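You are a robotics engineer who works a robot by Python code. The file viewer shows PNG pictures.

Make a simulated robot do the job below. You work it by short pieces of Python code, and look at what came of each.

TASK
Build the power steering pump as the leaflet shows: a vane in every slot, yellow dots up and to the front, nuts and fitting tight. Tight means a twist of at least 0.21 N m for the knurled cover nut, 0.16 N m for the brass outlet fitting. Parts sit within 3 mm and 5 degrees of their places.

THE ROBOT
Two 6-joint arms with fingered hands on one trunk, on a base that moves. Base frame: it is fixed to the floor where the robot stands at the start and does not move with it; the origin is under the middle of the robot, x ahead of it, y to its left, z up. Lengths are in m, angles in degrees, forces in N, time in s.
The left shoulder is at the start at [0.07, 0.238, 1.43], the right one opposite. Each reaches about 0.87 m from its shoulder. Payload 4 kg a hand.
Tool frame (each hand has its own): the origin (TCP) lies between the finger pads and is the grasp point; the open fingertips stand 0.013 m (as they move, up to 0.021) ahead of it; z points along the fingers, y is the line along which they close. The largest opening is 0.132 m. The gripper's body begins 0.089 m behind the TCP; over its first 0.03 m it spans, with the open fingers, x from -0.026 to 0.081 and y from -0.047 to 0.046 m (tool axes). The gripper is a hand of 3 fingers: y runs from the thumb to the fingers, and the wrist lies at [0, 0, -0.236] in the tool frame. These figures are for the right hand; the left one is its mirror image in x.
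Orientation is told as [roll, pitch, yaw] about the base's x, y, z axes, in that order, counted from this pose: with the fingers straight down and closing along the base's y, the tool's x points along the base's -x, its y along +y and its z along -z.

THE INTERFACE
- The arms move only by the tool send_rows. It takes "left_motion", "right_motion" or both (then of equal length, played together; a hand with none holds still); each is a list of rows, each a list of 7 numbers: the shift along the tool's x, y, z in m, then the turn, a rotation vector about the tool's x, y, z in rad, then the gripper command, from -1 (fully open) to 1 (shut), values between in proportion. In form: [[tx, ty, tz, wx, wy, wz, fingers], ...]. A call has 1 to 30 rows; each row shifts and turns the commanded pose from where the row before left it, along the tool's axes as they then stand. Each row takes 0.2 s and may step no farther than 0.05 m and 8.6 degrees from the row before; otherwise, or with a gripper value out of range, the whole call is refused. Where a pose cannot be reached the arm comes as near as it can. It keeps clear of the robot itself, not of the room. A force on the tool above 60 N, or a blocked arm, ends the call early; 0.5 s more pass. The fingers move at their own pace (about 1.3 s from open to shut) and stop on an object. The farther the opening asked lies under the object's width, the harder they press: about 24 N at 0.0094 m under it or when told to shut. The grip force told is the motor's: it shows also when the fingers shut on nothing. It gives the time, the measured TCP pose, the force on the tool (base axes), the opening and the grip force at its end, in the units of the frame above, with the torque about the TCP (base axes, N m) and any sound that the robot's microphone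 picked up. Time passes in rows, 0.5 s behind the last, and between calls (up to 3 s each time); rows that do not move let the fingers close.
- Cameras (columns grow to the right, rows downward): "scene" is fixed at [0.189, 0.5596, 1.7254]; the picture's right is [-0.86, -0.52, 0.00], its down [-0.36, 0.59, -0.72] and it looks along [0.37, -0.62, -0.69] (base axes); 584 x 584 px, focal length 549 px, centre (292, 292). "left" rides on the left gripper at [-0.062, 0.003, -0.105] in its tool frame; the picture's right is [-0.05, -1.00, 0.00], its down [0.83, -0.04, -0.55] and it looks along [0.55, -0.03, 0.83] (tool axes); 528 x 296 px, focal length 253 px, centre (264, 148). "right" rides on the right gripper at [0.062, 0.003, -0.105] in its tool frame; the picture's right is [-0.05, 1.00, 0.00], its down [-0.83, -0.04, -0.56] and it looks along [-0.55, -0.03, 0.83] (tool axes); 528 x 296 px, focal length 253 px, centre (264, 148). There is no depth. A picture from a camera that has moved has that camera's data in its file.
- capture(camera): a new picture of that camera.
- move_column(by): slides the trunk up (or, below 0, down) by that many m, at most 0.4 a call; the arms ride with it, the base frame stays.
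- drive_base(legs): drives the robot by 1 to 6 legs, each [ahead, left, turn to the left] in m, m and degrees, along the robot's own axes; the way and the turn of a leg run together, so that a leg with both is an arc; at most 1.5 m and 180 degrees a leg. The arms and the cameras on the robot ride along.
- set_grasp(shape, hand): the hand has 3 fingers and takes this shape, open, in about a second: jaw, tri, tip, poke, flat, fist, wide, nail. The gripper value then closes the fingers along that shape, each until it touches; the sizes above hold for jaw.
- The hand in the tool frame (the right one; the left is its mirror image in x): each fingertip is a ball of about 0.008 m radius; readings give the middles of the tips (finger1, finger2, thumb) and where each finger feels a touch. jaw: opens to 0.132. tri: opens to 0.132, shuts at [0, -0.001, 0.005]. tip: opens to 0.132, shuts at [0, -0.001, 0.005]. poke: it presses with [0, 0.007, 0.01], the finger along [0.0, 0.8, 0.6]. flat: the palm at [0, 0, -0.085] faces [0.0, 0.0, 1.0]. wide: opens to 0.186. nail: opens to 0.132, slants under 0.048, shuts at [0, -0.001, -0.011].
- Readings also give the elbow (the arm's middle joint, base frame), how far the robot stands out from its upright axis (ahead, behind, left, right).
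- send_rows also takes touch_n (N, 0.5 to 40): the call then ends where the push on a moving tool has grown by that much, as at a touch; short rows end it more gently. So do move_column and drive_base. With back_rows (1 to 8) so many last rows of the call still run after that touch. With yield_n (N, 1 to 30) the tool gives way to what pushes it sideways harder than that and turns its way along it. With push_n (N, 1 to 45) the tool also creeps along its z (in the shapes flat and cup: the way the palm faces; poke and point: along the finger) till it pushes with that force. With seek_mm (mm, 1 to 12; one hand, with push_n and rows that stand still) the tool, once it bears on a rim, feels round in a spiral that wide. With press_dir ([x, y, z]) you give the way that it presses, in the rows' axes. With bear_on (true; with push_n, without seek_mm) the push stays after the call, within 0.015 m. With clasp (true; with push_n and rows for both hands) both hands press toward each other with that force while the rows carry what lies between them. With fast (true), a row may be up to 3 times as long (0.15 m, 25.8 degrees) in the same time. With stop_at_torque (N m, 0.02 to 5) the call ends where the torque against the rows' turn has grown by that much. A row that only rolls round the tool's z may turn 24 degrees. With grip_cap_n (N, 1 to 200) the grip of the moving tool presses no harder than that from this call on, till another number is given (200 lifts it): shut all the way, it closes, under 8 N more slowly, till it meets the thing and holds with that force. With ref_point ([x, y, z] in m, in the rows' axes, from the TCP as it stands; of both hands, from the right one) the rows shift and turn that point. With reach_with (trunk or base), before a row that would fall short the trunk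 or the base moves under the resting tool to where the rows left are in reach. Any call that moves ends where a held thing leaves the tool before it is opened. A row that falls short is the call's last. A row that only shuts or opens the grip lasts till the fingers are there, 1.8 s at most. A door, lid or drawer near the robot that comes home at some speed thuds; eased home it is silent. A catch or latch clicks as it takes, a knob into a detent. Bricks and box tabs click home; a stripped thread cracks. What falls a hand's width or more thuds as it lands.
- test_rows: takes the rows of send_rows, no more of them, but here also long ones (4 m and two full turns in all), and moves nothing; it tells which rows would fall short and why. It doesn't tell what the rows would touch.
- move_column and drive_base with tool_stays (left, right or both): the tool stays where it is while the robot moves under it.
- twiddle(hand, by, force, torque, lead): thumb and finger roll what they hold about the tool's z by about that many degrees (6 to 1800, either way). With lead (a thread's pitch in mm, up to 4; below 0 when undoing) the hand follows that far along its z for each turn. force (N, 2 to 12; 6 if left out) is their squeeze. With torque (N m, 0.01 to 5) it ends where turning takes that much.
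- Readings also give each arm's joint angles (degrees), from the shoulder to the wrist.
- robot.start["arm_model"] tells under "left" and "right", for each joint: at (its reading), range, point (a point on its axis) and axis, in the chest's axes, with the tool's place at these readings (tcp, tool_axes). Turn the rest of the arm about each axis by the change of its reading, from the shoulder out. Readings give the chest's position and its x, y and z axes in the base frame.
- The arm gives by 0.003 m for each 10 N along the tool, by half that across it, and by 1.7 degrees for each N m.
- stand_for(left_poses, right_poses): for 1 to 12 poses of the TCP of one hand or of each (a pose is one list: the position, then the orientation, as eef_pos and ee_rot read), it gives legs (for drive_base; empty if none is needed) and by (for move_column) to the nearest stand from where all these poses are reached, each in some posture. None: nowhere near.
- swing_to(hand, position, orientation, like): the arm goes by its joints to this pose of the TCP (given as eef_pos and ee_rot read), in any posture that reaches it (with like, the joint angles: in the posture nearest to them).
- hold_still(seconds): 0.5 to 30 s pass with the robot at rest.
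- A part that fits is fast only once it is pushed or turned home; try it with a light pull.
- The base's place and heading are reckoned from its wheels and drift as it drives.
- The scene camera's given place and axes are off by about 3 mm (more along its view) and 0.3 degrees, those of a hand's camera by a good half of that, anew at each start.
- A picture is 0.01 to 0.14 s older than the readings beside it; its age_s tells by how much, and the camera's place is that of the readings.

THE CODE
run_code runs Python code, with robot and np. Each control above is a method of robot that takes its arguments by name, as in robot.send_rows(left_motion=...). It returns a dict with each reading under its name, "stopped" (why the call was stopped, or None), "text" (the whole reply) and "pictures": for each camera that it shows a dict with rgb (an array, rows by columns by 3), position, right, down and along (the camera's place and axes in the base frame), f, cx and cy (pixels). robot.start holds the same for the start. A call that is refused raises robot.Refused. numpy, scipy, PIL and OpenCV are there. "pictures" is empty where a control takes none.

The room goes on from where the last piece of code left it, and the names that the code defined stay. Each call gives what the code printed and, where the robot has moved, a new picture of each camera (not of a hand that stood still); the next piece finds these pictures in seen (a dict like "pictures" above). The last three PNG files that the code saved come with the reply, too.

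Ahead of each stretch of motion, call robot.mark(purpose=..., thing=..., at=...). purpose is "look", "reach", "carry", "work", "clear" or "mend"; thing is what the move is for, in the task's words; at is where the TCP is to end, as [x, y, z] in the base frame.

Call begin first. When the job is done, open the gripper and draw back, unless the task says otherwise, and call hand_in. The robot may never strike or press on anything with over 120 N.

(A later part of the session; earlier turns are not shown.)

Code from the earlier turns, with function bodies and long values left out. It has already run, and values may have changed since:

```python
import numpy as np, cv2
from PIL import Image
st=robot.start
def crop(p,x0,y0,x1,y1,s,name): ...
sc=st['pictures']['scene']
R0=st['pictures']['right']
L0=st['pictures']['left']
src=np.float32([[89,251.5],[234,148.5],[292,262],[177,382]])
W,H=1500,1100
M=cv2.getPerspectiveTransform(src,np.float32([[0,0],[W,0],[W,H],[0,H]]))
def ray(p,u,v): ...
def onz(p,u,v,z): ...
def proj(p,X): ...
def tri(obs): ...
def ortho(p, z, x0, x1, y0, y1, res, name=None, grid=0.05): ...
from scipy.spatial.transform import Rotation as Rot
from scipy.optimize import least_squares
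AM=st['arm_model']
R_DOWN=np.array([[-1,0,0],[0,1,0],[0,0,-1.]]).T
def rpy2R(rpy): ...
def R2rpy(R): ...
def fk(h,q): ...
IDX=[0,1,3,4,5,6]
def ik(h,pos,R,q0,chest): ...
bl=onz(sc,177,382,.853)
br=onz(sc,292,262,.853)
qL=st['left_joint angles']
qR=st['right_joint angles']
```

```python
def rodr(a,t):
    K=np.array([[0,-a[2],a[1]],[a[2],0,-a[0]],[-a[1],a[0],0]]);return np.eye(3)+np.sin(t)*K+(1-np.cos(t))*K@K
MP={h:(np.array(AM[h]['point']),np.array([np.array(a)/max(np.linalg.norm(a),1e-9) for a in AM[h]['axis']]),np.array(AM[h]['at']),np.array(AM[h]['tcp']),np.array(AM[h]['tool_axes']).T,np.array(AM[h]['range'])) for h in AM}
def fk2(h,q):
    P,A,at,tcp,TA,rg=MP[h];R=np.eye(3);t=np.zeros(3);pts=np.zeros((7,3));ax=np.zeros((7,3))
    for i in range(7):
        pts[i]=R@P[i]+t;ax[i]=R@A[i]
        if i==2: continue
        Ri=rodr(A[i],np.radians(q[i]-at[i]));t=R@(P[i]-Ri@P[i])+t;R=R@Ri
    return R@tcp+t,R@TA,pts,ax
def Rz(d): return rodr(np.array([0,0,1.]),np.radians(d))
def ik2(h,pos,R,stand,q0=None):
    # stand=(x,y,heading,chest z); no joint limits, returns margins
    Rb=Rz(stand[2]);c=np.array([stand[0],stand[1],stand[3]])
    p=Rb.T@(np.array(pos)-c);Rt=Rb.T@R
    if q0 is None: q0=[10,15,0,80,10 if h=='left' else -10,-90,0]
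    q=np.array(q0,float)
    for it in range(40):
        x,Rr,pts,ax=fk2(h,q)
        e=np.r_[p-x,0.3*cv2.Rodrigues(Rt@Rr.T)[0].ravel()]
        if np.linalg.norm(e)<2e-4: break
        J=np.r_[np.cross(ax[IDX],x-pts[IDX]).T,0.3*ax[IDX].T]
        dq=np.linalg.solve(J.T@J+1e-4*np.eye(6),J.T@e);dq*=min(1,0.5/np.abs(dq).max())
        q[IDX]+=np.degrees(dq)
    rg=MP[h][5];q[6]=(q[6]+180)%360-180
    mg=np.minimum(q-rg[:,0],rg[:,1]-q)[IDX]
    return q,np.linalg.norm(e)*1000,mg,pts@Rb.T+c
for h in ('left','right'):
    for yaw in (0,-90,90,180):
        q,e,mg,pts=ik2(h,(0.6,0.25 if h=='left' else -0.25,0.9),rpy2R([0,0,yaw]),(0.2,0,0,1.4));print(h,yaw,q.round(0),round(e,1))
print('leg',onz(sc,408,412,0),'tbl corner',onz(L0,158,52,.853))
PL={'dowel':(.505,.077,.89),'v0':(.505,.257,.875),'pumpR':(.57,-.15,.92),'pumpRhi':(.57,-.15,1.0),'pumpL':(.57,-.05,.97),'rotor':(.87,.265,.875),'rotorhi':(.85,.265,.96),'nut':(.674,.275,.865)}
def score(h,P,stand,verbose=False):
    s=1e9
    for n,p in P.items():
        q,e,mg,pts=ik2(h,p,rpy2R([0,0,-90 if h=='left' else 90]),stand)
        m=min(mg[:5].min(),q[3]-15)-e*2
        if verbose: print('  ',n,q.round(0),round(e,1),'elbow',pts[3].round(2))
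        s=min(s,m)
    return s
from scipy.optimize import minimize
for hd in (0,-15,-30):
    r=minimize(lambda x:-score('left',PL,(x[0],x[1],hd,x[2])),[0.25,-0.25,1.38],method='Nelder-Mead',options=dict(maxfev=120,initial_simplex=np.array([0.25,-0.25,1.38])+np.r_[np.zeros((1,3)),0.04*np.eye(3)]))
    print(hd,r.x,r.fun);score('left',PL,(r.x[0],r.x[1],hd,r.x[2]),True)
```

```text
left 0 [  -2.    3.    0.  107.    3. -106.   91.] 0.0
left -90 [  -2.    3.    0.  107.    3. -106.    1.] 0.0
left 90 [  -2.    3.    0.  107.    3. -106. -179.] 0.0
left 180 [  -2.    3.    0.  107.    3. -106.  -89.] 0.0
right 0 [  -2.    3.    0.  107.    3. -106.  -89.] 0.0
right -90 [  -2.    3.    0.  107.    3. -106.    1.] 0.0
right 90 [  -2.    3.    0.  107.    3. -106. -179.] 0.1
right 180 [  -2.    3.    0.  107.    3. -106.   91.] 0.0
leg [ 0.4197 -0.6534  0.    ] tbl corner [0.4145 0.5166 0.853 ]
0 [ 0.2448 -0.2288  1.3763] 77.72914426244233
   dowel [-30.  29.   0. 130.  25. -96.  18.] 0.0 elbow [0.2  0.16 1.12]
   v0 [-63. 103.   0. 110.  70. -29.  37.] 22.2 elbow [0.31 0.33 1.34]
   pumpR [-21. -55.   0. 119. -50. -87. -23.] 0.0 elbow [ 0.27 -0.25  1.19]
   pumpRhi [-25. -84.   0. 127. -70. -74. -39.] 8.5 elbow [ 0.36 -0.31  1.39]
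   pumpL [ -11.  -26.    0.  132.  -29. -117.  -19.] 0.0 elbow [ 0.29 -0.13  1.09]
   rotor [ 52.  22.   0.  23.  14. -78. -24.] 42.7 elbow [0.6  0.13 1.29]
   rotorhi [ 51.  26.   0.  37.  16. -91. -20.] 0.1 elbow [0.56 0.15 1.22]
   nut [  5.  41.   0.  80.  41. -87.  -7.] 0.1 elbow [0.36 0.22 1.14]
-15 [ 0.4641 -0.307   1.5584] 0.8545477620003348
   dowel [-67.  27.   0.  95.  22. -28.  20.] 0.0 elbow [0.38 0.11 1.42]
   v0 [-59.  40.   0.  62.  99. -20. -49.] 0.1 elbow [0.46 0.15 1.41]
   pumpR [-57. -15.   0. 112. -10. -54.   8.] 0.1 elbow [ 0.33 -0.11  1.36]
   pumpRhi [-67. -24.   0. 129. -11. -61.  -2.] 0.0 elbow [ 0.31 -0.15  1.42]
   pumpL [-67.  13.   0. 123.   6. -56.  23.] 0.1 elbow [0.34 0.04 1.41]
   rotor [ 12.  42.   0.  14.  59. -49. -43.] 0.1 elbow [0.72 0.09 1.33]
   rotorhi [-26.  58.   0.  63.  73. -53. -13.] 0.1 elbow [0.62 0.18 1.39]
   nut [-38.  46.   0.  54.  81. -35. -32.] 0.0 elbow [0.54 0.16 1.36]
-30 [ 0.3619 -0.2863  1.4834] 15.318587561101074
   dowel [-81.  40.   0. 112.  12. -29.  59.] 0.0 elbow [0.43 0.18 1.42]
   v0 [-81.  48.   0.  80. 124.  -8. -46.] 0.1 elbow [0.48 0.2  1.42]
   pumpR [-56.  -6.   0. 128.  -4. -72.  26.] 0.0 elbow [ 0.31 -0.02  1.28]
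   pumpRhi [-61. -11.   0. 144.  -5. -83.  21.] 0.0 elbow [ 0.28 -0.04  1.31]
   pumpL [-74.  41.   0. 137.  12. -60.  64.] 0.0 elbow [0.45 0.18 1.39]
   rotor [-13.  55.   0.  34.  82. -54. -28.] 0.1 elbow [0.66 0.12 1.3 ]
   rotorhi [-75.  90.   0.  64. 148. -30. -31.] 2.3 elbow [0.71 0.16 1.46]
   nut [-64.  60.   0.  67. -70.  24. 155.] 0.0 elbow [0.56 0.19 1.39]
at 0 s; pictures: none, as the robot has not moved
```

```python
for cz in (1.49,1.43,1.35,1.28):
  for z in (0.88,0.98):
    print('chest',cz,'z',z,' cols y from 0.75 to 0.0')
    for x in np.arange(0.70,0.05,-0.05):
        s=''
        for y in np.arange(0.75,-0.01,-0.05):
            q,e,mg,pts=ik2('left',(x,y,z),rpy2R([0,0,-90]),(0,0,0,cz))
            m=min(mg[:5].min(),q[3]-10)
            s+='   .' if (e>1 or m<0) else '%4d'%m
        print('%.2f'%x,s)
```

```text
chest 1.49 z 0.88  cols y from 0.75 to 0.0
0.70    .   .   .   .   .   .   .   .   .   .   .   .   .   .   .   .
0.65    .   .   .   .   .   .   .   .   .   .   .   .   .   .   .   .
0.60    .   .   .   .   .   .   .   .   .   .   .   .   .   .   .   .
0.55    .   .   .   .   .   .   .  17  27  29  24  19  14   9   3   .
0.50    .   .   .   .   .  20  35  38  35  30  24  18  12   7   2   .
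0.45    .   .   .   .  28  41  38  35  32  31  24  17  11   5   .   .
0.40    .   .   .  30  43  40  37  34  32  30  24  17   9   2   .   .
0.35    .   .  25  44  45  43  39  36  32  30  25  16   7   .   .   .
0.30    .   4  39  52  49  47  44  39  35  32  25  15   5   .   .   .
0.25    .  26  47  41  37  35  35  36  36  35  25  14   2   .   .   .
0.20    .  35  36  29  25  24  24  26  27  28  26  13   0   .   .   .
0.15    0  36  24  17  14  13  14  16  18  19  20  12   .   .   .   .
0.10   12  26  14   7   3   3   5   7   9  11  12  11   .   .   .   .
chest 1.49 z 0.98  cols y from 0.75 to 0.0
0.70    .   .   .   .   .   .   .   .   .   .   .   .   .   .   .   .
0.65    .   .   .   .   .   .   .   .   .   .   .   .   .   .   .   .
0.60    .   .   .   .   .   .  12  28  28  27  24  19  13   9   4   .
0.55    .   .   .   .   9  31  27  23  21  19  19  18  12   6   1   .
0.50    .   .   .  22  30  26  23  20  17  15  14  15  10   3   .   .
0.45    .   .  23  32  29  26  22  19  15  13  12  12   7   .   .   .
0.40    .  17  36  34  32  29  25  20  16  12  11  11   4   .   .   .
0.35    .  36  41  42  41  37  32  25  18  13  11  12   0   .   .   .
0.30   23  47  42  34  31  32  34  29  24  16  13  10   .   .   .   .
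0.25   35  32   .   .   .   .  14  23  19  16  15   8   .   .   .   .
0.20   31   .   .   .   .   .   .   3  14  11  10   5   .   .   .   .
0.15    5   .   .   .   .   .   .   .   4   7   6   3   .   .   .   .
0.10    .   .   .   .   .   .   .   .   .   0   3   1   .   .   .   .
chest 1.43 z 0.88  cols y from 0.75 to 0.0
0.70    .   .   .   .   .   .   .   .   .   .   .   .   .   .   .   .
0.65    .   .   .   .   .   .   .   .   .   .   .   .   .   .   .   .
0.60    .   .   .   .   .   .   .   0  21  27  24  19  14  10   .   .
0.55    .   .   .   .   .  16  33  31  29  27  24  18  13   7   3   .
0.50    .   .   .   .  29  33  29  26  24  22  22  17  11   5   .   .
0.45    .   .   .  33  34  31  28  25  22  20  19  16   9   2   .   .
0.40    .   .  31  38  36  33  29  25  22  19  18  15   6   .   .   .
0.35    .  23  43  43  41  38  34  29  24  20  18  14   3   .   .   .
0.30    .  37  50  44  40  39  40  34  28  22  20  12   0   .   .   .
0.25   21  46  34  26  23  24  27  30  26  23  22  11   .   .   .   .
0.20   31  28  12   .   .   .  11  18  21  18  17   9   .   .   .   .
0.15   32   9   .   .   .   .   .   5  11  15  14   7   .   .   .   .
0.10   18   .   .   .   .   .   .   .   0   5   6   6   .   .   .   .
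chest 1.43 z 0.98  cols y from 0.75 to 0.0
0.70    .   .   .   .   .   .   .   .   .   .   .   .   .   .   .   .
0.65    .   .   .   .   .   .   .   .  19  25  24  19  14  10   .   .
0.60    .   .   .   .   .  18  24  20  17  15  15  15  13   7   3   .
0.55    .   .   .   .  25  20  16  13  11   9   8   9  10   4   .   .
0.50    .   .  13  25  21  17  14  10   7   5   4   4   6   0   .   .
0.45    .   9  27  25  22  19  15  10   6   3   1   2   4   .   .   .
0.40    .  31  31  31  29  26  20  14   7   2   0   1   0   .   .   .
0.35   26  37  43  43  40  40  33  22  12   4   .   1   .   .   .   .
0.30    .  33   .   .   .   .   .  20  16   8   1   3   .   .   .   .
0.25   16   .   .   .   .   .   .   .   9   6   4   2   .   .   .   .
0.20    .   .   .   .   .   .   .   .   .   1   .   .   .   .   .   .
0.15    .   .   .   .   .   .   .   .   .   .   .   .   .   .   .   .
0.10    .   .   .   .   .   .   .   .   .   .   .   .   .   .   .   .
chest 1.35 z 0.88  cols y from 0.75 to 0.0
0.70    .   .   .   .   .   .   .   .   .   .   .   .   .   .   .   .
0.65    .   .   .   .   .   .   .   .   7  18  22  19  14   .   .   .
0.60    .   .   .   .   .   6  28  23  21  19  18  18  13   8   3   .
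0.55    .   .   .   .  28  24  20  17  14  13  12  12  11   5   0   .
0.50    .   .   .  28  24  20  17  13  11   8   8   8   9   1   .   .
0.45    .   .  30  27  24  21  17  13   9   6   5   5   5   .   .   .
0.40    .  31  32  32  30  27  22  16  10   6   3   4   1   .   .   .
0.35   19  38  41  44  44  39  32  23  14   7   3   4   .   .   .   .
0.30   35   .   .   .   .   .  26  23  19  10   5   7   .   .   .   .
0.25   38   .   .   .   .   .   .   .  12   9   8   4   .   .   .   .
0.20    .   .   .   .   .   .   .   .   7   4   3   0   .   .   .   .
0.15    .   .   .   .   .   .   .   .   .   0   .   .   .   .   .   .
0.10    .   .   .   .   .   .   .   .   .   .   .   .   .   .   .   .
chest 1.35 z 0.98  cols y from 0.75 to 0.0
0.70    .   .   .   .   .   .   .   .   .   .   .   .   .   .   .   .
0.65    .   .   .   .   .   .  14  18  14  12  11  12  13   9   4   .
0.60    .   .   .   .  17  15  10   7   5   3   2   3   4   6   1   .
0.55    .   .   .  19  13   8   5   2   .   .   .   .   .   0   .   .
0.50    .   .  19  14  10   7   3   .   .   .   .   .   .   .   .   .
0.45    .  21  18  16  14  11   6   0   .   .   .   .   .   .   .   .
0.40   24  23  27  30  30  26  17   7   .   .   .   .   .   .   .   .
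0.35    5  40   .   .   .   .   .  20   7   .   .   .   .   .   .   .
0.30    .   .   .   .   .   .   .   .   7   .   .   .   .   .   .   .
0.25    .   .   .   .   .   .   .   .   .   .   .   .   .   .   .   .
0.20    .   .   .   .   .   .   .   .   .   .   .   .   .   .   .   .
0.15    .   .   .   .   .   .   .   .   .   .   .   .   .   .   .   .
0.10    .   .   .   .   .   .   .   .   .   .   .   .   .   .   .   .
chest 1.28 z 0.88  cols y from 0.75 to 0.0
0.70    .   .   .   .   .   .   .   .   .   .   .   .   .   .   .   .
0.65    .   .   .   .   .   .   .  23  19  17  16  16  14   9   5   .
0.60    .   .   .   .   3  20  15  12   9   7   7   7   8   6   1   .
0.55    .   .   .  24  17  13   9   6   3   1   0   1   2   3   .   .
0.50    .   .  23  18  14  11   7   3   0   .   .   .   .   .   .   .
0.45    .  25  21  19  17  14   9   4   .   .   .   .   .   .   .   .
0.40   16  26  28  30  29  25  18   9   1   .   .   .   .   .   .   .
0.35   31  14   .   .   .   .  28  22   8   .   .   .   .   .   .   .
0.30   40   .   .   .   .   .   .   .  10   2   .   .   .   .   .   .
0.25    .   .   .   .   .   .   .   .   .   .   .   .   .   .   .   .
0.20    .   .   .   .   .   .   .   .   .   .   .   .   .   .   .   .
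0.15    .   .   .   .   .   .   .   .   .   .   .   .   .   .   .   .
0.10    .   .   .   .   .   .   .   .   .   .   .   .   .   .   .   .
chest 1.28 z 0.98  cols y from 0.75 to 0.0
0.70    .   .   .   .   .   .   .   .   .   3  11  10   .   .   .   .
0.65    .   .   .   .   .   .  12   7   4   3   2   2   3   6   3   0
0.60    .   .   .   .  12   5   1   .   .   .   .   .   .   .   .   .
0.55    .   .   7   9   3   .   .   .   .   .   .   .   .   .   .   .
0.50    .  10   9   5   2   .   .   .   .   .   .   .   .   .   .   .
0.45    .  12  10   9   7   4   .   .   .   .   .   .   .   .   .   .
0.40   15  26  43   .   .   .  17   2   .   .   .   .   .   .   .   .
0.35   26   .   .   .   .   .   .   .   5   .   .   .   .   .   .   .
0.30    .   .   .   .   .   .   .   .   .   .   .   .   .   .   .   .
0.25    .   .   .   .   .   .   .   .   .   .   .   .   .   .   .   .
0.20    .   .   .   .   .   .   .   .   .   .   .   .   .   .   .   .
0.15    .   .   .   .   .   .   .   .   .   .   .   .   .   .   .   .
0.10    .   .   .   .   .   .   .   .   .   .   .   .   .   .   .   .
at 0 s; pictures: none, as the robot has not moved
```

```python
import time, pickle
LOG=[];PICS=[]
S={'r':st}
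def note(r,show=('left','right')):
    S['r']=r;LOG.append({k:v for k,v in r.items() if k!='pictures'})
    return r
def pose(h,r=None):
    r=r or S['r'];return np.array(r[h+'_eef_pos'],float),rpy2R(r[h+'_ee_rot'])
def brief(h,r=None):
    r=r or S['r']
    print('t',r['time_s'],h,np.array(r[h+'_eef_pos']),r[h+'_ee_rot'],'F',r[h+'_ft_force'],'T',r[h+'_torque'],'w',r[h+'_grip_width'],'g',r[h+'_gripper_force'],'stop:',r['stopped'])
def snap(h,tag=''):
    r=robot.capture(camera=h);p=r['pictures'][h];p['tag']=tag;p['cam']=h
    if h!='scene':
        rr=r if h+'_eef_pos' in r else S['r']
        p['tp'],p['tR']=pose(h,rr);p['w']=rr[h+'_grip_width']
    PICS.append(p);return p
robot.mark(purpose='reach',thing='dowel',at=[0.60,0.13,1.046])
r=note(robot.move_column(by=0.06));print(r['text'])
r=note(robot.drive_base(legs=[[0.19,-0.29,0]]));print(r['text'])
r=robot.capture(camera='left');print(r['text']);print(r.keys())
```

```text
time_s: 1.3
left_eef_pos: [0.4129, 0.422, 1.044]
left_ee_rot: [0.0, 0.2, 0.0]
left_ft_force: [-0.3, -0.6, -0.1]
left_torque: [-0.03, -0.03, -0.01]
left_grip_width: 0.1319
left_gripper_force: 0.0
left_shape: jaw
left_fingertips: [[-0.0117, 0.0732, 0.0051], [0.0119, 0.0736, 0.0045], [0.0, -0.075, 0.0038]]
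left_joint angles: [-0.9, 42.4, 0.0, 104.0, 43.1, -99.4, 99.5]
left_elbow: [0.097, 0.4535, 1.2532]
right_eef_pos: [0.3631, -0.3316, 1.1999]
right_ee_rot: [0.0, 0.2, 0.1]
right_ft_force: [-0.3, 0.2, -0.3]
right_torque: [0.01, 0.04, 0.01]
right_grip_width: 0.132
right_gripper_force: 0.1
right_shape: jaw
right_fingertips: [[0.0118, 0.0745, 0.0055], [-0.0115, 0.0732, 0.0054], [0.0001, -0.0751, 0.0038]]
right_joint angles: [-27.4, 132.7, 0.0, 132.8, -78.7, 41.7, 138.5]
right_elbow: [0.1976, -0.4731, 1.671]
trunk travel left (down, up): [-0.935, 0.005]
robot x, y, heading: [-0.0015, 0.0005, 0.2]
stands out: [0.5, 0.235, 0.526, 0.553]
chest position: [0.0038, 0.0012, 1.4891]
chest axes: [[1.0, 0.0, -0.0023], [0.0, 1.0, -0.0001], [0.0023, 0.0001, 1.0]]
time_s: 4.2
left_eef_pos: [0.606, 0.1262, 1.0442]
left_ee_rot: [0.0, 0.2, -0.5]
left_ft_force: [-0.4, 0.8, 0.2]
left_torque: [0.01, -0.02, 0.02]
left_grip_width: 0.1319
left_gripper_force: 0.0
left_shape: jaw
left_fingertips: [[-0.0117, 0.0732, 0.0051], [0.0119, 0.0736, 0.0045], [0.0, -0.075, 0.0038]]
left_joint angles: [-0.9, 42.4, 0.0, 104.1, 43.1, -99.5, 99.6]
left_elbow: [0.2901, 0.1628, 1.2516]
right_eef_pos: [0.5478, -0.6255, 1.1988]
right_ee_rot: [0.2, 0.2, -0.5]
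right_ft_force: [-0.2, -0.9, 0.2]
right_torque: [0.0, 0.02, 0.01]
right_grip_width: 0.132
right_gripper_force: 0.0
right_shape: jaw
right_fingertips: [[0.0118, 0.0745, 0.0055], [-0.0115, 0.0732, 0.0054], [0.0001, -0.0751, 0.0038]]
right_joint angles: [-27.2, 132.4, 0.0, 133.0, -78.9, 42.0, 138.6]
right_elbow: [0.3826, -0.7675, 1.6663]
trunk travel left (down, up): [-0.935, 0.005]
robot x, y, heading: [0.1886, -0.2891, -0.6]
stands out: [0.5, 0.258, 0.525, 0.556]
chest position: [0.193, -0.2917, 1.4891]
chest axes: [[1.0, -0.0084, -0.0025], [0.0084, 1.0, 0.0007], [0.0025, -0.0007, 1.0]]
taken
dict_keys(['stopped', 'text', 'taken', 'pictures'])
at 4 s; pictures: scene, right, left
```

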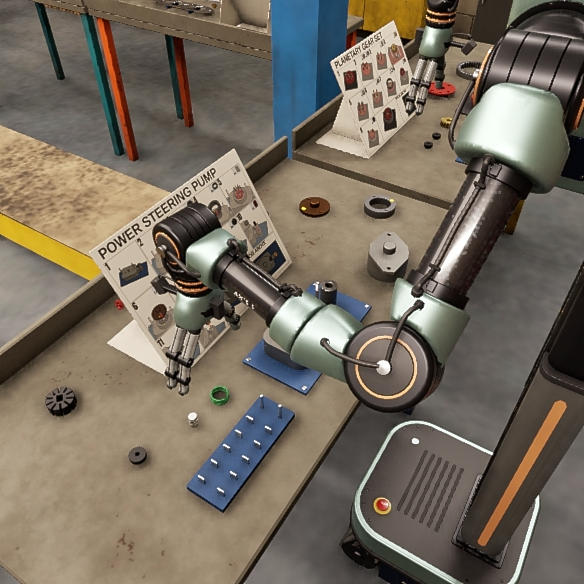

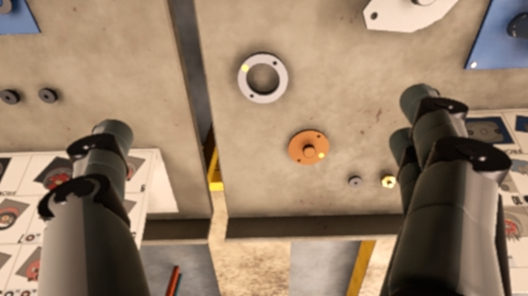

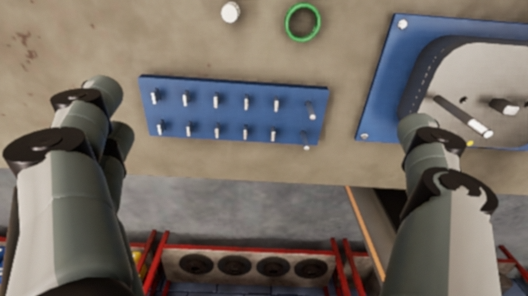

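```python
L1=snap('left','A0');R1=snap('right','A0');S1=snap('scene','A0')
for p in (L1,R1): print({a:b for a,b in p.items() if a!='rgb'})
def crop(p,x0,y0,x1,y1,s,name,ticks=10,marks=()):
    im=p['rgb'] if isinstance(p,dict) else p
    im=np.array(Image.fromarray(np.array(im).astype(np.uint8)[y0:y1,x0:x1]).resize((int((x1-x0)*s),int((y1-y0)*s)),Image.BICUBIC))
    if ticks:
        for u in range((x0//ticks+1)*ticks,x1,ticks):
            c=int((u-x0)*s);cv2.line(im,(c,0),(c,8),(0,255,255),1);cv2.putText(im,str(u),(c-12,20),0,0.4,(0,255,255),1)
        for v in range((y0//ticks+1)*ticks,y1,ticks):
            c=int((v-y0)*s);cv2.line(im,(0,c),(8,c),(0,255,255),1);cv2.putText(im,str(v),(10,c+4),0,0.4,(0,255,255),1)
    for m in marks:
        m=np.atleast_2d(m)
        pts=np.round((m-[x0,y0])*s*16-8).astype(np.int32)
        if len(m)==1: cv2.circle(im,tuple(int(a) for a in pts[0]),32,(255,0,0),1,cv2.LINE_AA,4)
        else: cv2.polylines(im,[pts],False,(255,0,0),1,cv2.LINE_AA,4)
    if name: Image.fromarray(im).save(name)
    return im
crop(L1,130,60,340,160,7,'a.png')
crop(L1,340,0,528,170,7,'b.png')
crop(R1,220,30,410,200,7,'c.png')
```

```text
{'position': array([0.669 , 0.1303, 1.1507]), 'right': array([ 0.0428, -0.999 ,  0.0001]), 'down': array([-0.8298, -0.0355,  0.5569]), 'along': array([-0.5564, -0.0239, -0.8305]), 'f': 253.4, 'cx': 264.0, 'cy': 148.0, 'age_s': 0.031, 'tag': 'A0', 'cam': 'left', 'tp': array([0.606 , 0.1262, 1.0442]), 'tR': array([[-1.    ,  0.0087, -0.0035],
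       [ 0.0087,  1.    ,  0.    ],
       [ 0.0035,  0.    , -1.    ]]), 'w': 0.1319}
{'position': array([ 0.4858, -0.6207,  1.3036]), 'right': array([0.058 , 0.9983, 0.0028]), 'down': array([ 0.8322, -0.05  ,  0.5522]), 'along': array([ 0.5514, -0.0297, -0.8337]), 'f': 253.4, 'cx': 264.0, 'cy': 148.0, 'age_s': 0.022, 'tag': 'A0', 'cam': 'right', 'tp': array([ 0.5478, -0.6255,  1.1988]), 'tR': array([[-1.    ,  0.0087, -0.0035],
       [ 0.0087,  1.    ,  0.0035],
       [ 0.0035,  0.0035, -1.    ]]), 'w': 0.132}
at 4 s; pictures: a.png, b.png, c.png
```

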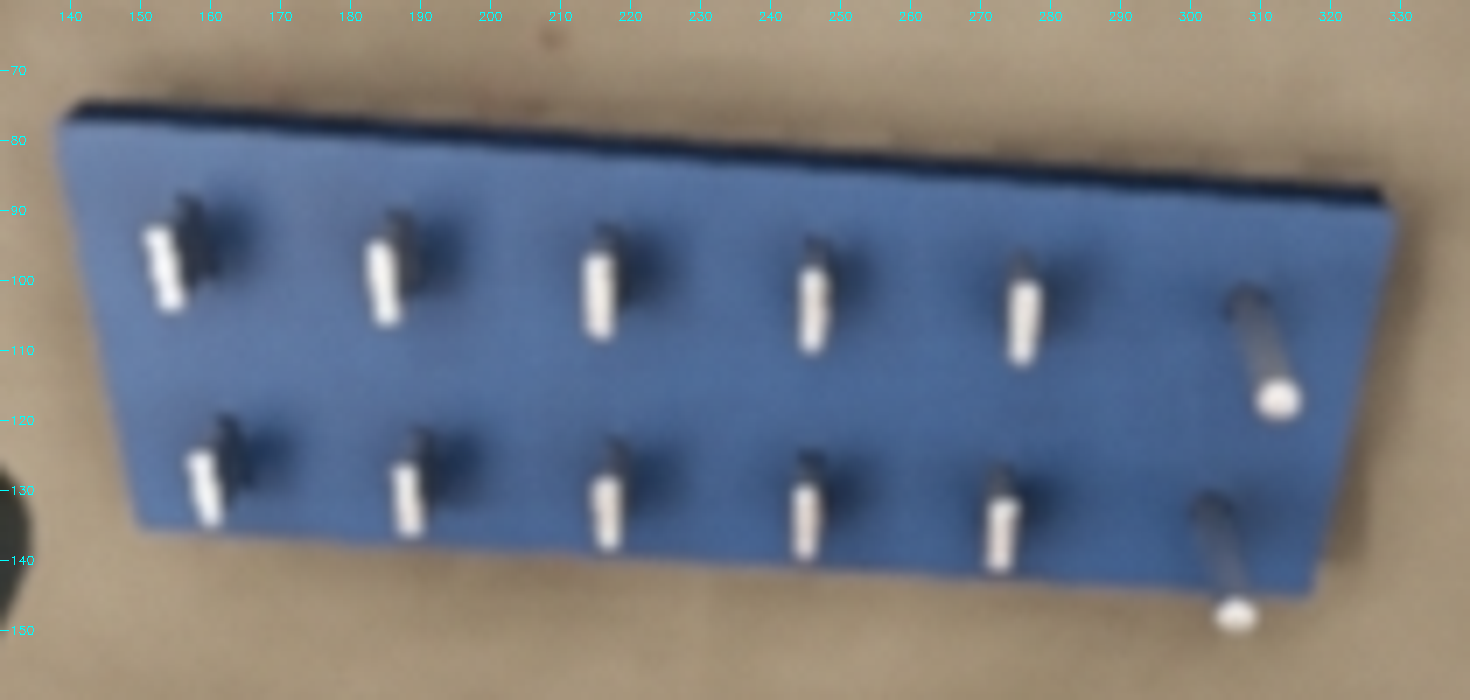

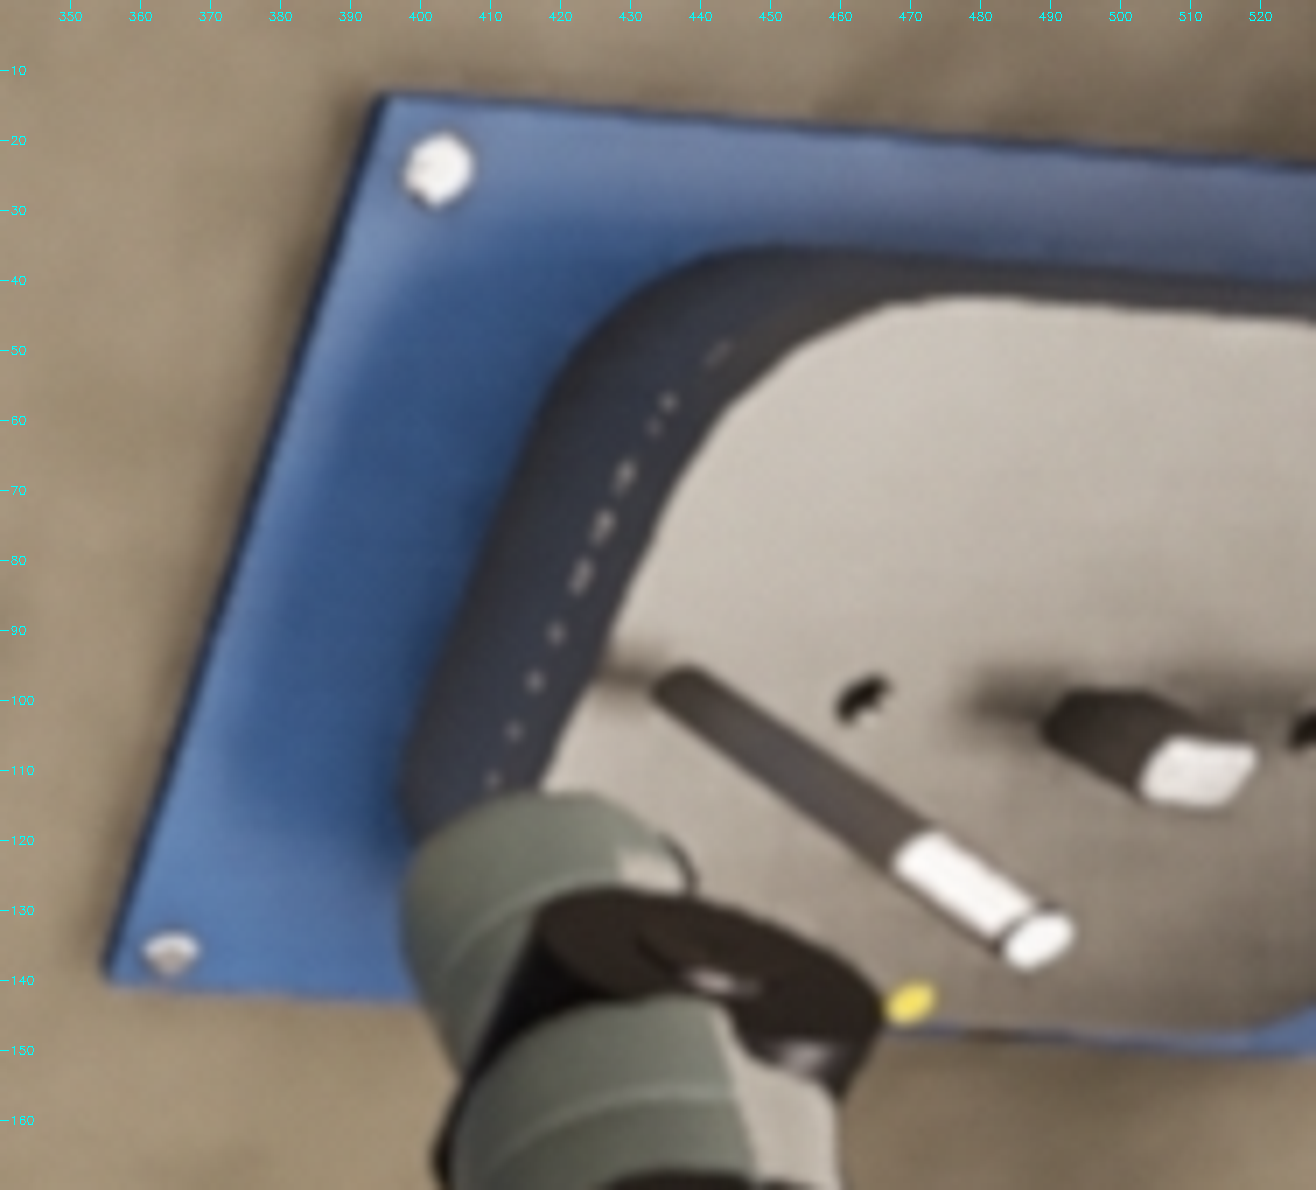

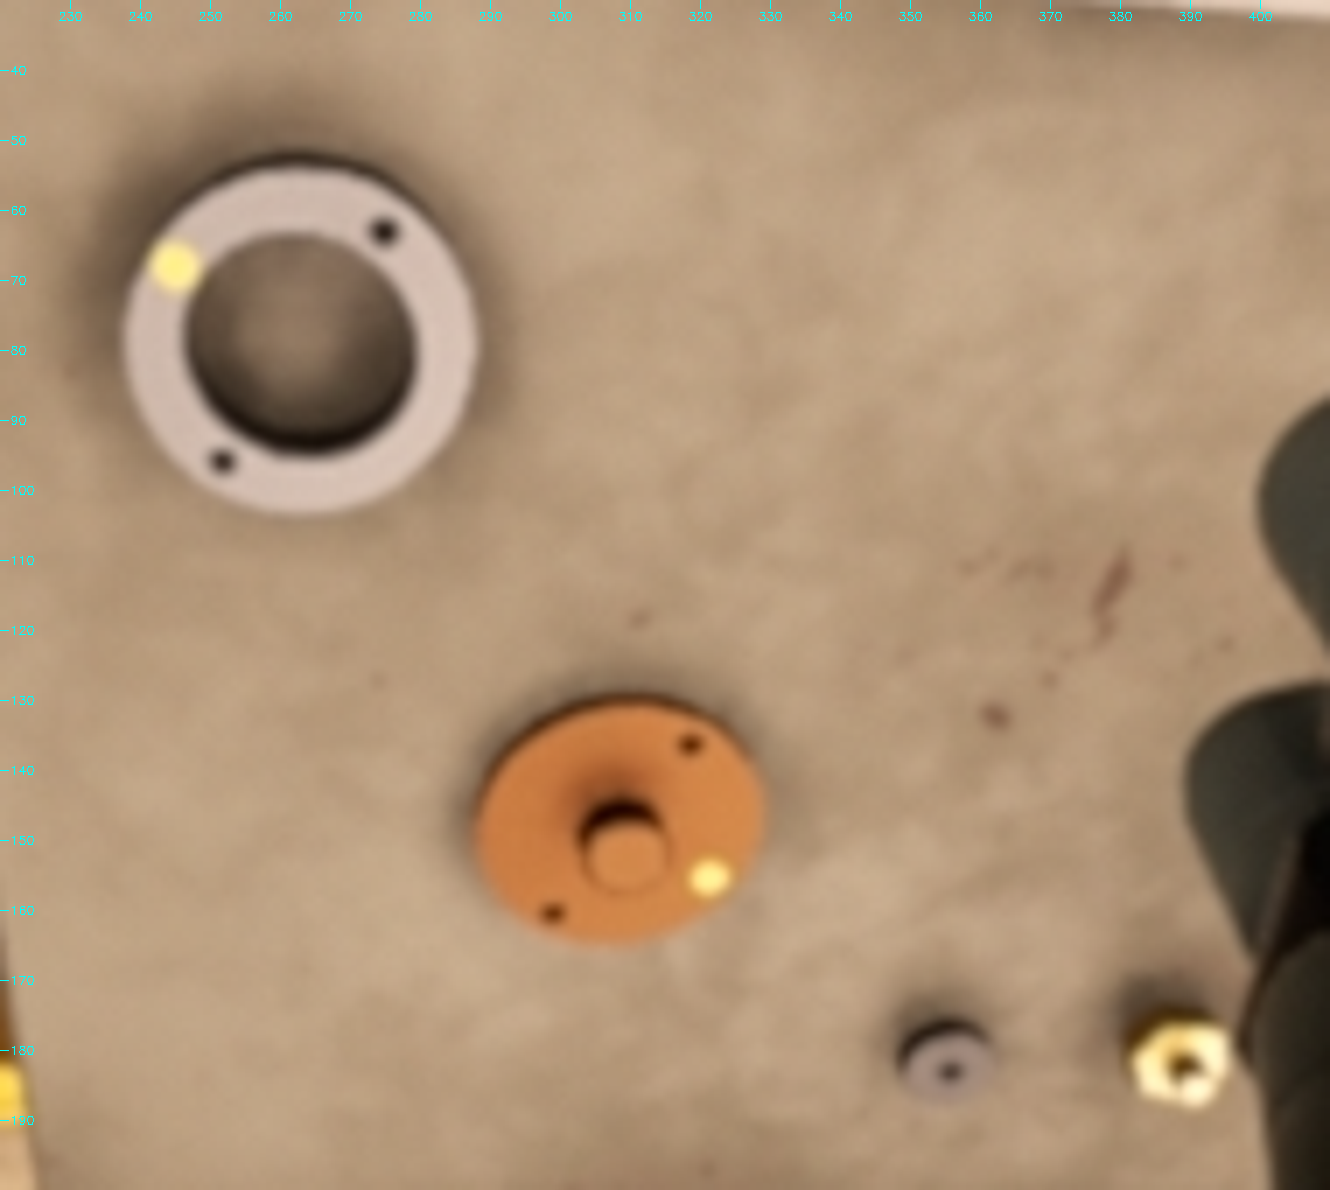

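```python
crop(S1,180,385,305,520,8,'a.png')
crop(sc,240,275,375,395,9,'b.png')
for p,r in ((L0,st),(L1,LOG[-1])):
    tp,tR=pose('left',r);print(tR.T@(p['position']-tp),tR.T@p['right'],tR.T@p['along'])
```

```text
[-0.0616  0.0008 -0.1055] [-0.0512 -0.9987 -0.0002] [ 0.5532 -0.0285  0.8326]
[-0.0626  0.0046 -0.1067] [-0.0515 -0.9986 -0.0003] [ 0.5533 -0.0288  0.8324]
at 4 s; pictures: a.png, b.png
```

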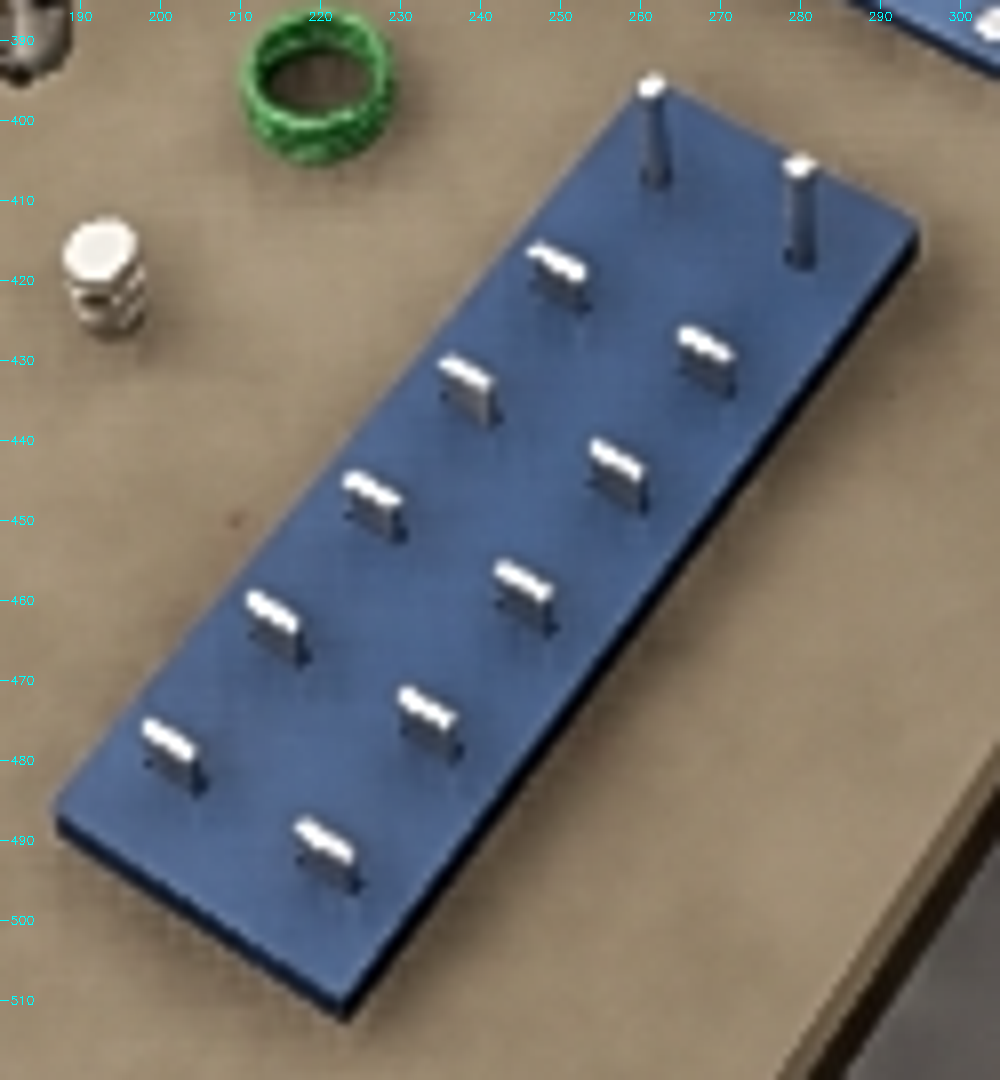

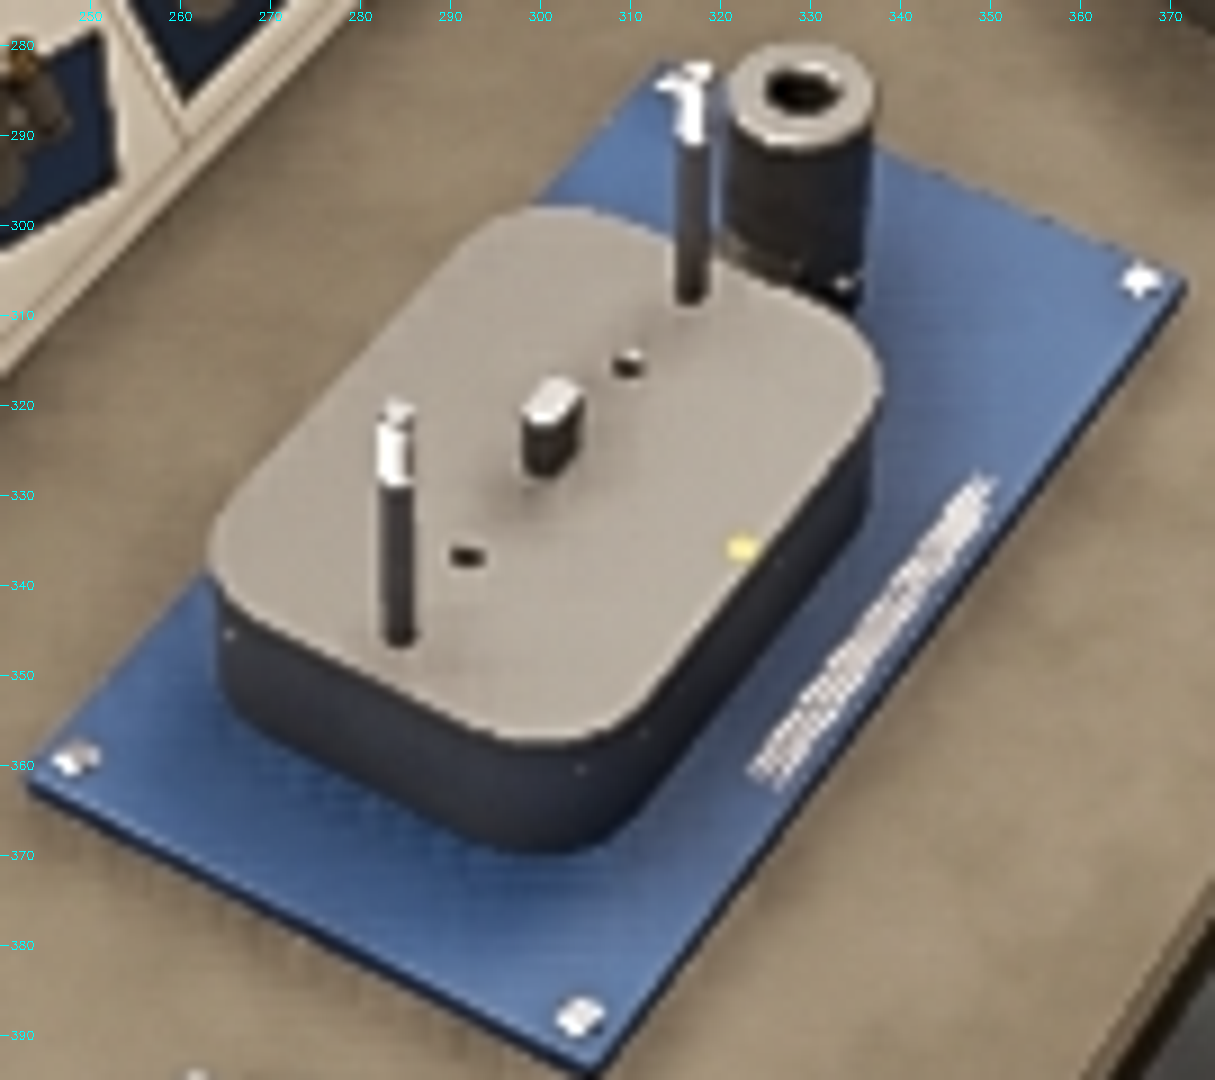

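```python
def cs(x,y): return 180+x/8,385+y/8
def cb(x,y): return 240+x/9,275+y/9
def la(x,y): return 130+x/7,60+y/7
def lb(x,y): return 340+x/7,y/7
F={'dowelFar top':(cs(651,86),la(1278,399)),'dowelNear top':(cs(799,165),la(1236,615)),
'dowelFar foot':(cs(656,180),la(1247,303)),'dowelNear foot':(cs(802,260),la(1211,507)),
'vF0':(cs(558,261),la(1024,323)),'vN0':(cs(706,344),la(1003,533)),'vF4':(cs(169,739),la(164,270)),'vN4':(cs(325,841),la(205,489)),
'trayFL':(cs(55,812),la(56,122)),'trayNL':(cs(343,1001),la(137,528)),'trayNR':(cs(920,222),la(1313,598)),
'studL top':(cb(397,410),lb(1037,940)),'holeL':(cb(467,555),lb(866,702)),'shaft':(cb(553,399),lb(1198,771)),'dot':(cb(742,548),lb(911,1002)),
'screwFL':(cb(76,758),lb(439,169)),'screwNL':(cb(580,1016),lb(171,952)),'plateNL':(cb(592,1070),lb(108,982)),'plateFL':(cb(26,778),lb(389,97))}
for n,(a,b) in F.items():
    X,e=tri([(sc,*a),(L1,*b)]);print(n,X,e)
```

```text
dowelFar top [0.5429 0.0743 0.8921] [array([ 2. , -1.9]), array([-3.8, -2.1])]
dowelNear top [0.502  0.0758 0.8938] [array([ 2., -2.]), array([-3.6, -2. ])]
dowelFar foot [0.5431 0.074  0.8542] [array([ 2.1, -1.8]), array([-3.6, -2.1])]
dowelNear foot [0.5017 0.0755 0.8557] [array([ 2.1, -2. ]), array([-3.5, -2. ])]
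vF0 [0.5439 0.1135 0.8692] [array([ 1.8, -1.3]), array([-2.8, -1.8])]
vN0 [0.5028 0.1148 0.8708] [array([ 1.9, -1.5]), array([-2.8, -1.7])]
vF4 [0.5471 0.2555 0.872 ] [array([ 0.7, -0.2]), array([-0.9, -0.6])]
vN4 [0.5057 0.2566 0.8727] [array([ 1. , -0.3]), array([-1.1, -0.8])]
trayFL [0.5652 0.2753 0.855 ] [array([ 0.2, -0. ]), array([-0.2, -0.2])]
trayNL [0.4879 0.2773 0.8585] [array([ 0.8, -0.2]), array([-0.8, -0.6])]
trayNR [0.4832 0.0535 0.858 ] [array([ 2. , -2.2]), array([-3.6, -1.9])]
studL top [ 0.5713 -0.0488  0.9708] [array([ 0.9, -3.7]), array([-11.3,  -1.9])]
holeL [ 0.5708 -0.078   0.8971] [array([ 1.2, -3.5]), array([-8.5, -1.4])]
shaft [ 0.57   -0.1122  0.9178] [array([ 0.7, -3.6]), array([-10. ,  -0.9])]
dot [ 0.519  -0.1106  0.8982] [array([ 1. , -3.5]), array([-7.6, -1.6])]
screwFL [ 0.6355 -0.0153  0.8471] [array([ 1.9, -2.4]), array([-5.7, -1.9])]
screwNL [ 0.4987 -0.0076  0.8544] [array([ 1.8, -2.6]), array([-4.3, -1.8])]
plateNL [0.49   0.0018 0.8521] [array([ 1.8, -2.6]), array([-4.2, -1.9])]
plateFL [ 0.6445 -0.0076  0.8414] [array([ 1.9, -2.1]), array([-5.1, -1.9])]
at 4 s; pictures: none, as the robot has not moved
```

```python
names=list(F)
def camadj(p,dx,dw,pivot=None):
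    Rr=Rot.from_rotvec(dw).as_matrix();q=dict(p)
    pv=p['position'] if pivot is None else pivot
    q['position']=Rr@(p['position']-pv)+pv+dx
    for k in ('right','down','along'): q[k]=Rr@p[k]
    return q
def projk(p,X,k1=0,fs=1):
    q=np.array(X)-p['position'];zz=q@p['along'];a=(q@p['right'])/zz;b=(q@p['down'])/zz;s=(1+k1*(a*a+b*b))*fs
    return np.stack([p['cx']+p['f']*a*s,p['cy']+p['f']*b*s],-1)
X0=np.array([tri([(sc,*a),(L1,*b)])[0] for a,b in F.values()])
UA=np.array([a for a,b in F.values()]);UB=np.array([b for a,b in F.values()])
ix={n:i for i,n in enumerate(names)}
for usek in (0,1):
    def f(x):
        X=x[:3*len(names)].reshape(-1,3);z=x[3*len(names):]
        l=camadj(L1,z[0:3],z[3:6]);s=camadj(sc,z[6:9],z[9:12])
        eq=lambda *n:[(X[ix[a],2]-X[ix[n[0]],2])/0.0003 for a in n[1:]]
        return np.r_[(projk(s,X,z[13]*usek)-UA).ravel()/.4,(projk(l,X,z[12]*usek)-UB).ravel()/.4,z[0:3]/[.01,.01,.002],z[3:6]/np.radians([.2,.2,1]),z[6:9]/.003,z[9:12]/np.radians(.3),z[12:]/.2,
           eq('vF0','vN0','vF4','vN4'),eq('trayFL','trayNL','trayNR'),eq('screwFL','screwNL'),eq('plateFL','plateNL'),eq('holeL','dot'),eq('dowelFar top','dowelNear top')]
    s=least_squares(f,np.r_[X0.ravel(),np.zeros(14)]);z=s.x[-14:]
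    print('k' if usek else 'nok',s.cost,z[:3],np.degrees(z[3:6]),z[6:9],np.degrees(z[9:12]),z[12:])
    for n,X in zip(names,s.x[:-14].reshape(-1,3)): print('  ',n,X)
```

```text
nok 4.685594664885692 [-0.0073  0.0095 -0.0005] [-0.0154 -0.0312  0.2285] [ 0.0007 -0.0009  0.0012] [-0.2216 -0.1987 -0.0425] [0. 0.]
   dowelFar top [0.5418 0.0824 0.9082]
   dowelNear top [0.5022 0.0832 0.9082]
   dowelFar foot [0.5418 0.0821 0.8723]
   dowelNear foot [0.5016 0.0828 0.8717]
   vF0 [0.5429 0.1203 0.8872]
   vN0 [0.5032 0.121  0.8871]
   vF4 [0.5459 0.2563 0.8873]
   vN4 [0.5059 0.2573 0.8872]
   trayFL [0.5634 0.2754 0.8724]
   trayNL [0.4884 0.2776 0.8724]
   trayNR [0.4834 0.0611 0.8724]
   studL top [ 0.5685 -0.0404  0.9794]
   holeL [ 0.568  -0.0686  0.9084]
   shaft [ 0.5672 -0.1037  0.9267]
   dot [ 0.5173 -0.1013  0.9083]
   screwFL [ 0.6299 -0.0016  0.8689]
   screwNL [0.4982 0.0017 0.8689]
   plateNL [0.4897 0.0106 0.8661]
   plateFL [0.6383 0.0072 0.8661]
k 4.547275942120006 [-0.0069  0.0094 -0.0005] [ 0.0304 -0.0318  0.1956] [ 0.0006 -0.0008  0.0011] [-0.2119 -0.2217 -0.0424] [-0.0018 -0.0115]
   dowelFar top [0.5422 0.0825 0.908 ]
   dowelNear top [0.5025 0.0834 0.908 ]
   dowelFar foot [0.5421 0.0823 0.8721]
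   dowelNear foot [0.5019 0.083  0.8715]
   vF0 [0.5432 0.1205 0.8868]
   vN0 [0.5035 0.1212 0.8868]
   vF4 [0.5463 0.2568 0.8869]
   vN4 [0.5062 0.2579 0.8868]
   trayFL [0.5638 0.276  0.872 ]
   trayNL [0.4886 0.2782 0.872 ]
   trayNR [0.4836 0.0612 0.872 ]
   studL top [ 0.5689 -0.0406  0.9792]
   holeL [ 0.5684 -0.0686  0.9081]
   shaft [ 0.5676 -0.1038  0.9265]
   dot [ 0.5176 -0.1014  0.9081]
   screwFL [ 0.6304 -0.0016  0.8687]
   screwNL [0.4985 0.0019 0.8687]
   plateNL [0.49   0.0108 0.8659]
   plateFL [0.6388 0.0073 0.8659]
at 4 s; pictures: none, as the robot has not moved
```

```python
def g_of(w): return float(np.clip(1-2*w/0.132,-1,1))
C={h:list(pose(h)) for h in ('left','right')}   # my track of the commanded pose
G={'left':-1.0,'right':-1.0}
def yawR(y): return rpy2R([0,0,y])
def dense(pts,blend):
    pts=[np.array(p,float) for p in pts];out=[pts[0]]
    def line(a,b):
        n=max(2,int(np.linalg.norm(b-a)/0.0005))
        return [a+(b-a)*t for t in np.linspace(0,1,n)[1:]]
    cur=pts[0]
    for i in range(1,len(pts)-1):
        a,b,c=pts[i-1],pts[i],pts[i+1];la_=np.linalg.norm(b-a);lc=np.linalg.norm(c-b)
        if la_<1e-6 or lc<1e-6: continue
        r1=min(blend,la_*0.5);r2=min(blend,lc*0.5)
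        p1=b-(b-a)/la_*r1;p2=b+(c-b)/lc*r2
        out+=line(cur,p1)
        out+=[(1-t)**2*p1+2*t*(1-t)*b+t*t*p2 for t in np.linspace(0,1,60)[1:]];cur=p2
    out+=line(cur,pts[-1])
    P=np.array(out);s=np.r_[0,np.cumsum(np.linalg.norm(np.diff(P,axis=0),axis=1))]
    return P,s
def plan(h,pts,R=None,g=None,v=0.04,w=8.0,blend=0.03,rspan=(0,1),gspan=(0,1),rv=None,start=None):
    p0,R0_=start or C[h];P,s=dense([p0]+list(pts),blend)
    u=np.linspace(0,1,600)
    PP=np.stack([np.interp(u*s[-1],s,P[:,i]) for i in range(3)],1) if s[-1]>1e-9 else np.tile(p0,(600,1))
    if rv is None: rv=Rot.from_matrix((R0_ if R is None else R)@R0_.T).as_rotvec()
    fr=np.clip((u-rspan[0])/(rspan[1]-rspan[0]),0,1);fg=np.clip((u-gspan[0])/(gspan[1]-gspan[0]),0,1)
    cost=np.maximum(np.linalg.norm(np.diff(PP,axis=0),axis=1)/v,np.diff(fr)*np.degrees(np.linalg.norm(rv))/w)+1e-9
    T=np.r_[0,np.cumsum(cost)]
    n=max(1,int(np.ceil(T[-1]-1e-3)))
    if T[-1]>1.5:
        n=int(np.ceil(T[-1]+1));wt=np.ones(n);wt[0]=wt[-1]=0.5
    else: wt=np.ones(n)
    uu=np.interp(np.cumsum(wt)/wt.sum()*T[-1],T,u)
    g0=G[h];g1=g0 if g is None else g
    return [(np.array([np.interp(x,u,PP[:,i]) for i in range(3)]),Rot.from_rotvec(rv*np.interp(x,u,fr)).as_matrix()@R0_,g0+(g1-g0)*np.interp(x,u,fg)) for x in uu]
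def rows_of(h,seq):
    p,R=C[h];rows=[]
    for p1,R1_,g in seq:
        rows.append([float(a) for a in np.r_[R.T@(p1-p),Rot.from_matrix(R.T@R1_).as_rotvec(),np.clip(g,-1,1)]]);p,R=p1,R1_
    return rows
def run(h,seq,quiet=False,**kw):
    for i in range(0,len(seq),30):
        part=seq[i:i+30];rows=rows_of(h,part)
        r=note(robot.send_rows(**{h+'_motion':rows},**kw))
        G[h]=part[-1][2]
        if r['stopped'] or 'push_n' in kw or 'yield_n' in kw:
            C[h]=[pose(h)[0],part[-1][1]]
            if r['stopped']: break
        else: C[h]=[part[-1][0],part[-1][1]]
    if not quiet:
        brief(h);print('   meas-cmd mm',((pose(h)[0]-C[h][0])*1000).round(1),'deg',np.degrees(Rot.from_matrix(pose(h)[1]@C[h][1].T).as_rotvec()).round(2))
        extra=[l for l in r['text'].split('\n') if not l.startswith(('time_s','left_','right_','trunk travel','robot x','stands out','chest '))]
        if extra: print('   ',extra)
    return r
def go(h,pts,R=None,g=None,kw={},**k): return run(h,plan(h,pts,R,g,**k),**kw)
def still(h,n=1,g=None,**kw): return run(h,[(C[h][0],C[h][1],G[h] if g is None else g)]*n,**kw)
robot.mark(purpose='reach',thing='dowel',at=[0.5095,0.074,0.945])
r=note(robot.set_grasp(shape='tip',hand='left'));print(r['left_fingertips'],r['left_eef_pos'])
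r=go('left',[(0.5095,0.074,0.945)],yawR(-1),g_of(0.026))
print(r['text'])
L2=snap('left','dowel hover');print(L2['position']-C['left'][0])
crop(L2,130,0,400,200,5,'a.png')
```

```text
[[-0.0117, 0.0732, 0.0051], [0.0119, 0.0736, 0.0045], [0.0, -0.075, 0.0038]] [0.6047, 0.1298, 1.0444]
t 7.2 left [0.5065 0.0754 0.948 ] [-0.1, 0.1, -1.1] F [0.2, 0.3, -0.2] T [-0.02, 0.0, -0.01] w 0.0306 g 7.2 stop: None
   meas-cmd mm [-3.   1.4  3. ] deg [-0.1  0.1 -0.1]
    ["left joints allow a turn about the tool's z of: [270.0, -70.0]"]
time_s: 7.2
left_eef_pos: [0.5065, 0.0754, 0.948]
left_ee_rot: [-0.1, 0.1, -1.1]
left_ft_force: [0.2, 0.3, -0.2]
left_torque: [-0.02, 0.0, -0.01]
left_grip_width: 0.0306
left_gripper_force: 7.2
left_shape: tip
left_fingertips: [[-0.0122, 0.0194, 0.0049], [0.0112, 0.0191, 0.0045], [0.0007, -0.0262, 0.004]]
left_joint angles: [-20.8, 33.0, 0.0, 110.7, 30.6, -86.8, 100.6]
left_elbow: [0.1964, 0.1219, 1.2285]
right_eef_pos: [0.5474, -0.625, 1.1999]
right_ee_rot: [0.2, 0.1, -0.5]
right_ft_force: [-0.9, -0.9, -0.1]
right_torque: [0.01, 0.0, 0.01]
right_grip_width: 0.132
right_gripper_force: 0.0
right_shape: jaw
right_fingertips: [[0.0118, 0.0745, 0.0055], [-0.0115, 0.0732, 0.0054], [0.0001, -0.0751, 0.0038]]
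right_joint angles: [-27.3, 132.6, 0.0, 132.9, -78.7, 41.8, 138.5]
right_elbow: [0.3819, -0.7653, 1.6686]
left joints allow a turn about the tool's z of: [270.0, -70.0]
trunk travel left (down, up): [-0.935, 0.005]
robot x, y, heading: [0.1886, -0.2891, -0.6]
stands out: [0.418, 0.258, 0.483, 0.554]
chest position: [0.1919, -0.2895, 1.4889]
chest axes: [[1.0, -0.0082, -0.0014], [0.0082, 1.0, 0.0001], [0.0014, -0.0001, 1.0]]
[0.0601 0.0019 0.1067]
at 7 s; pictures: scene, left, a.png
```

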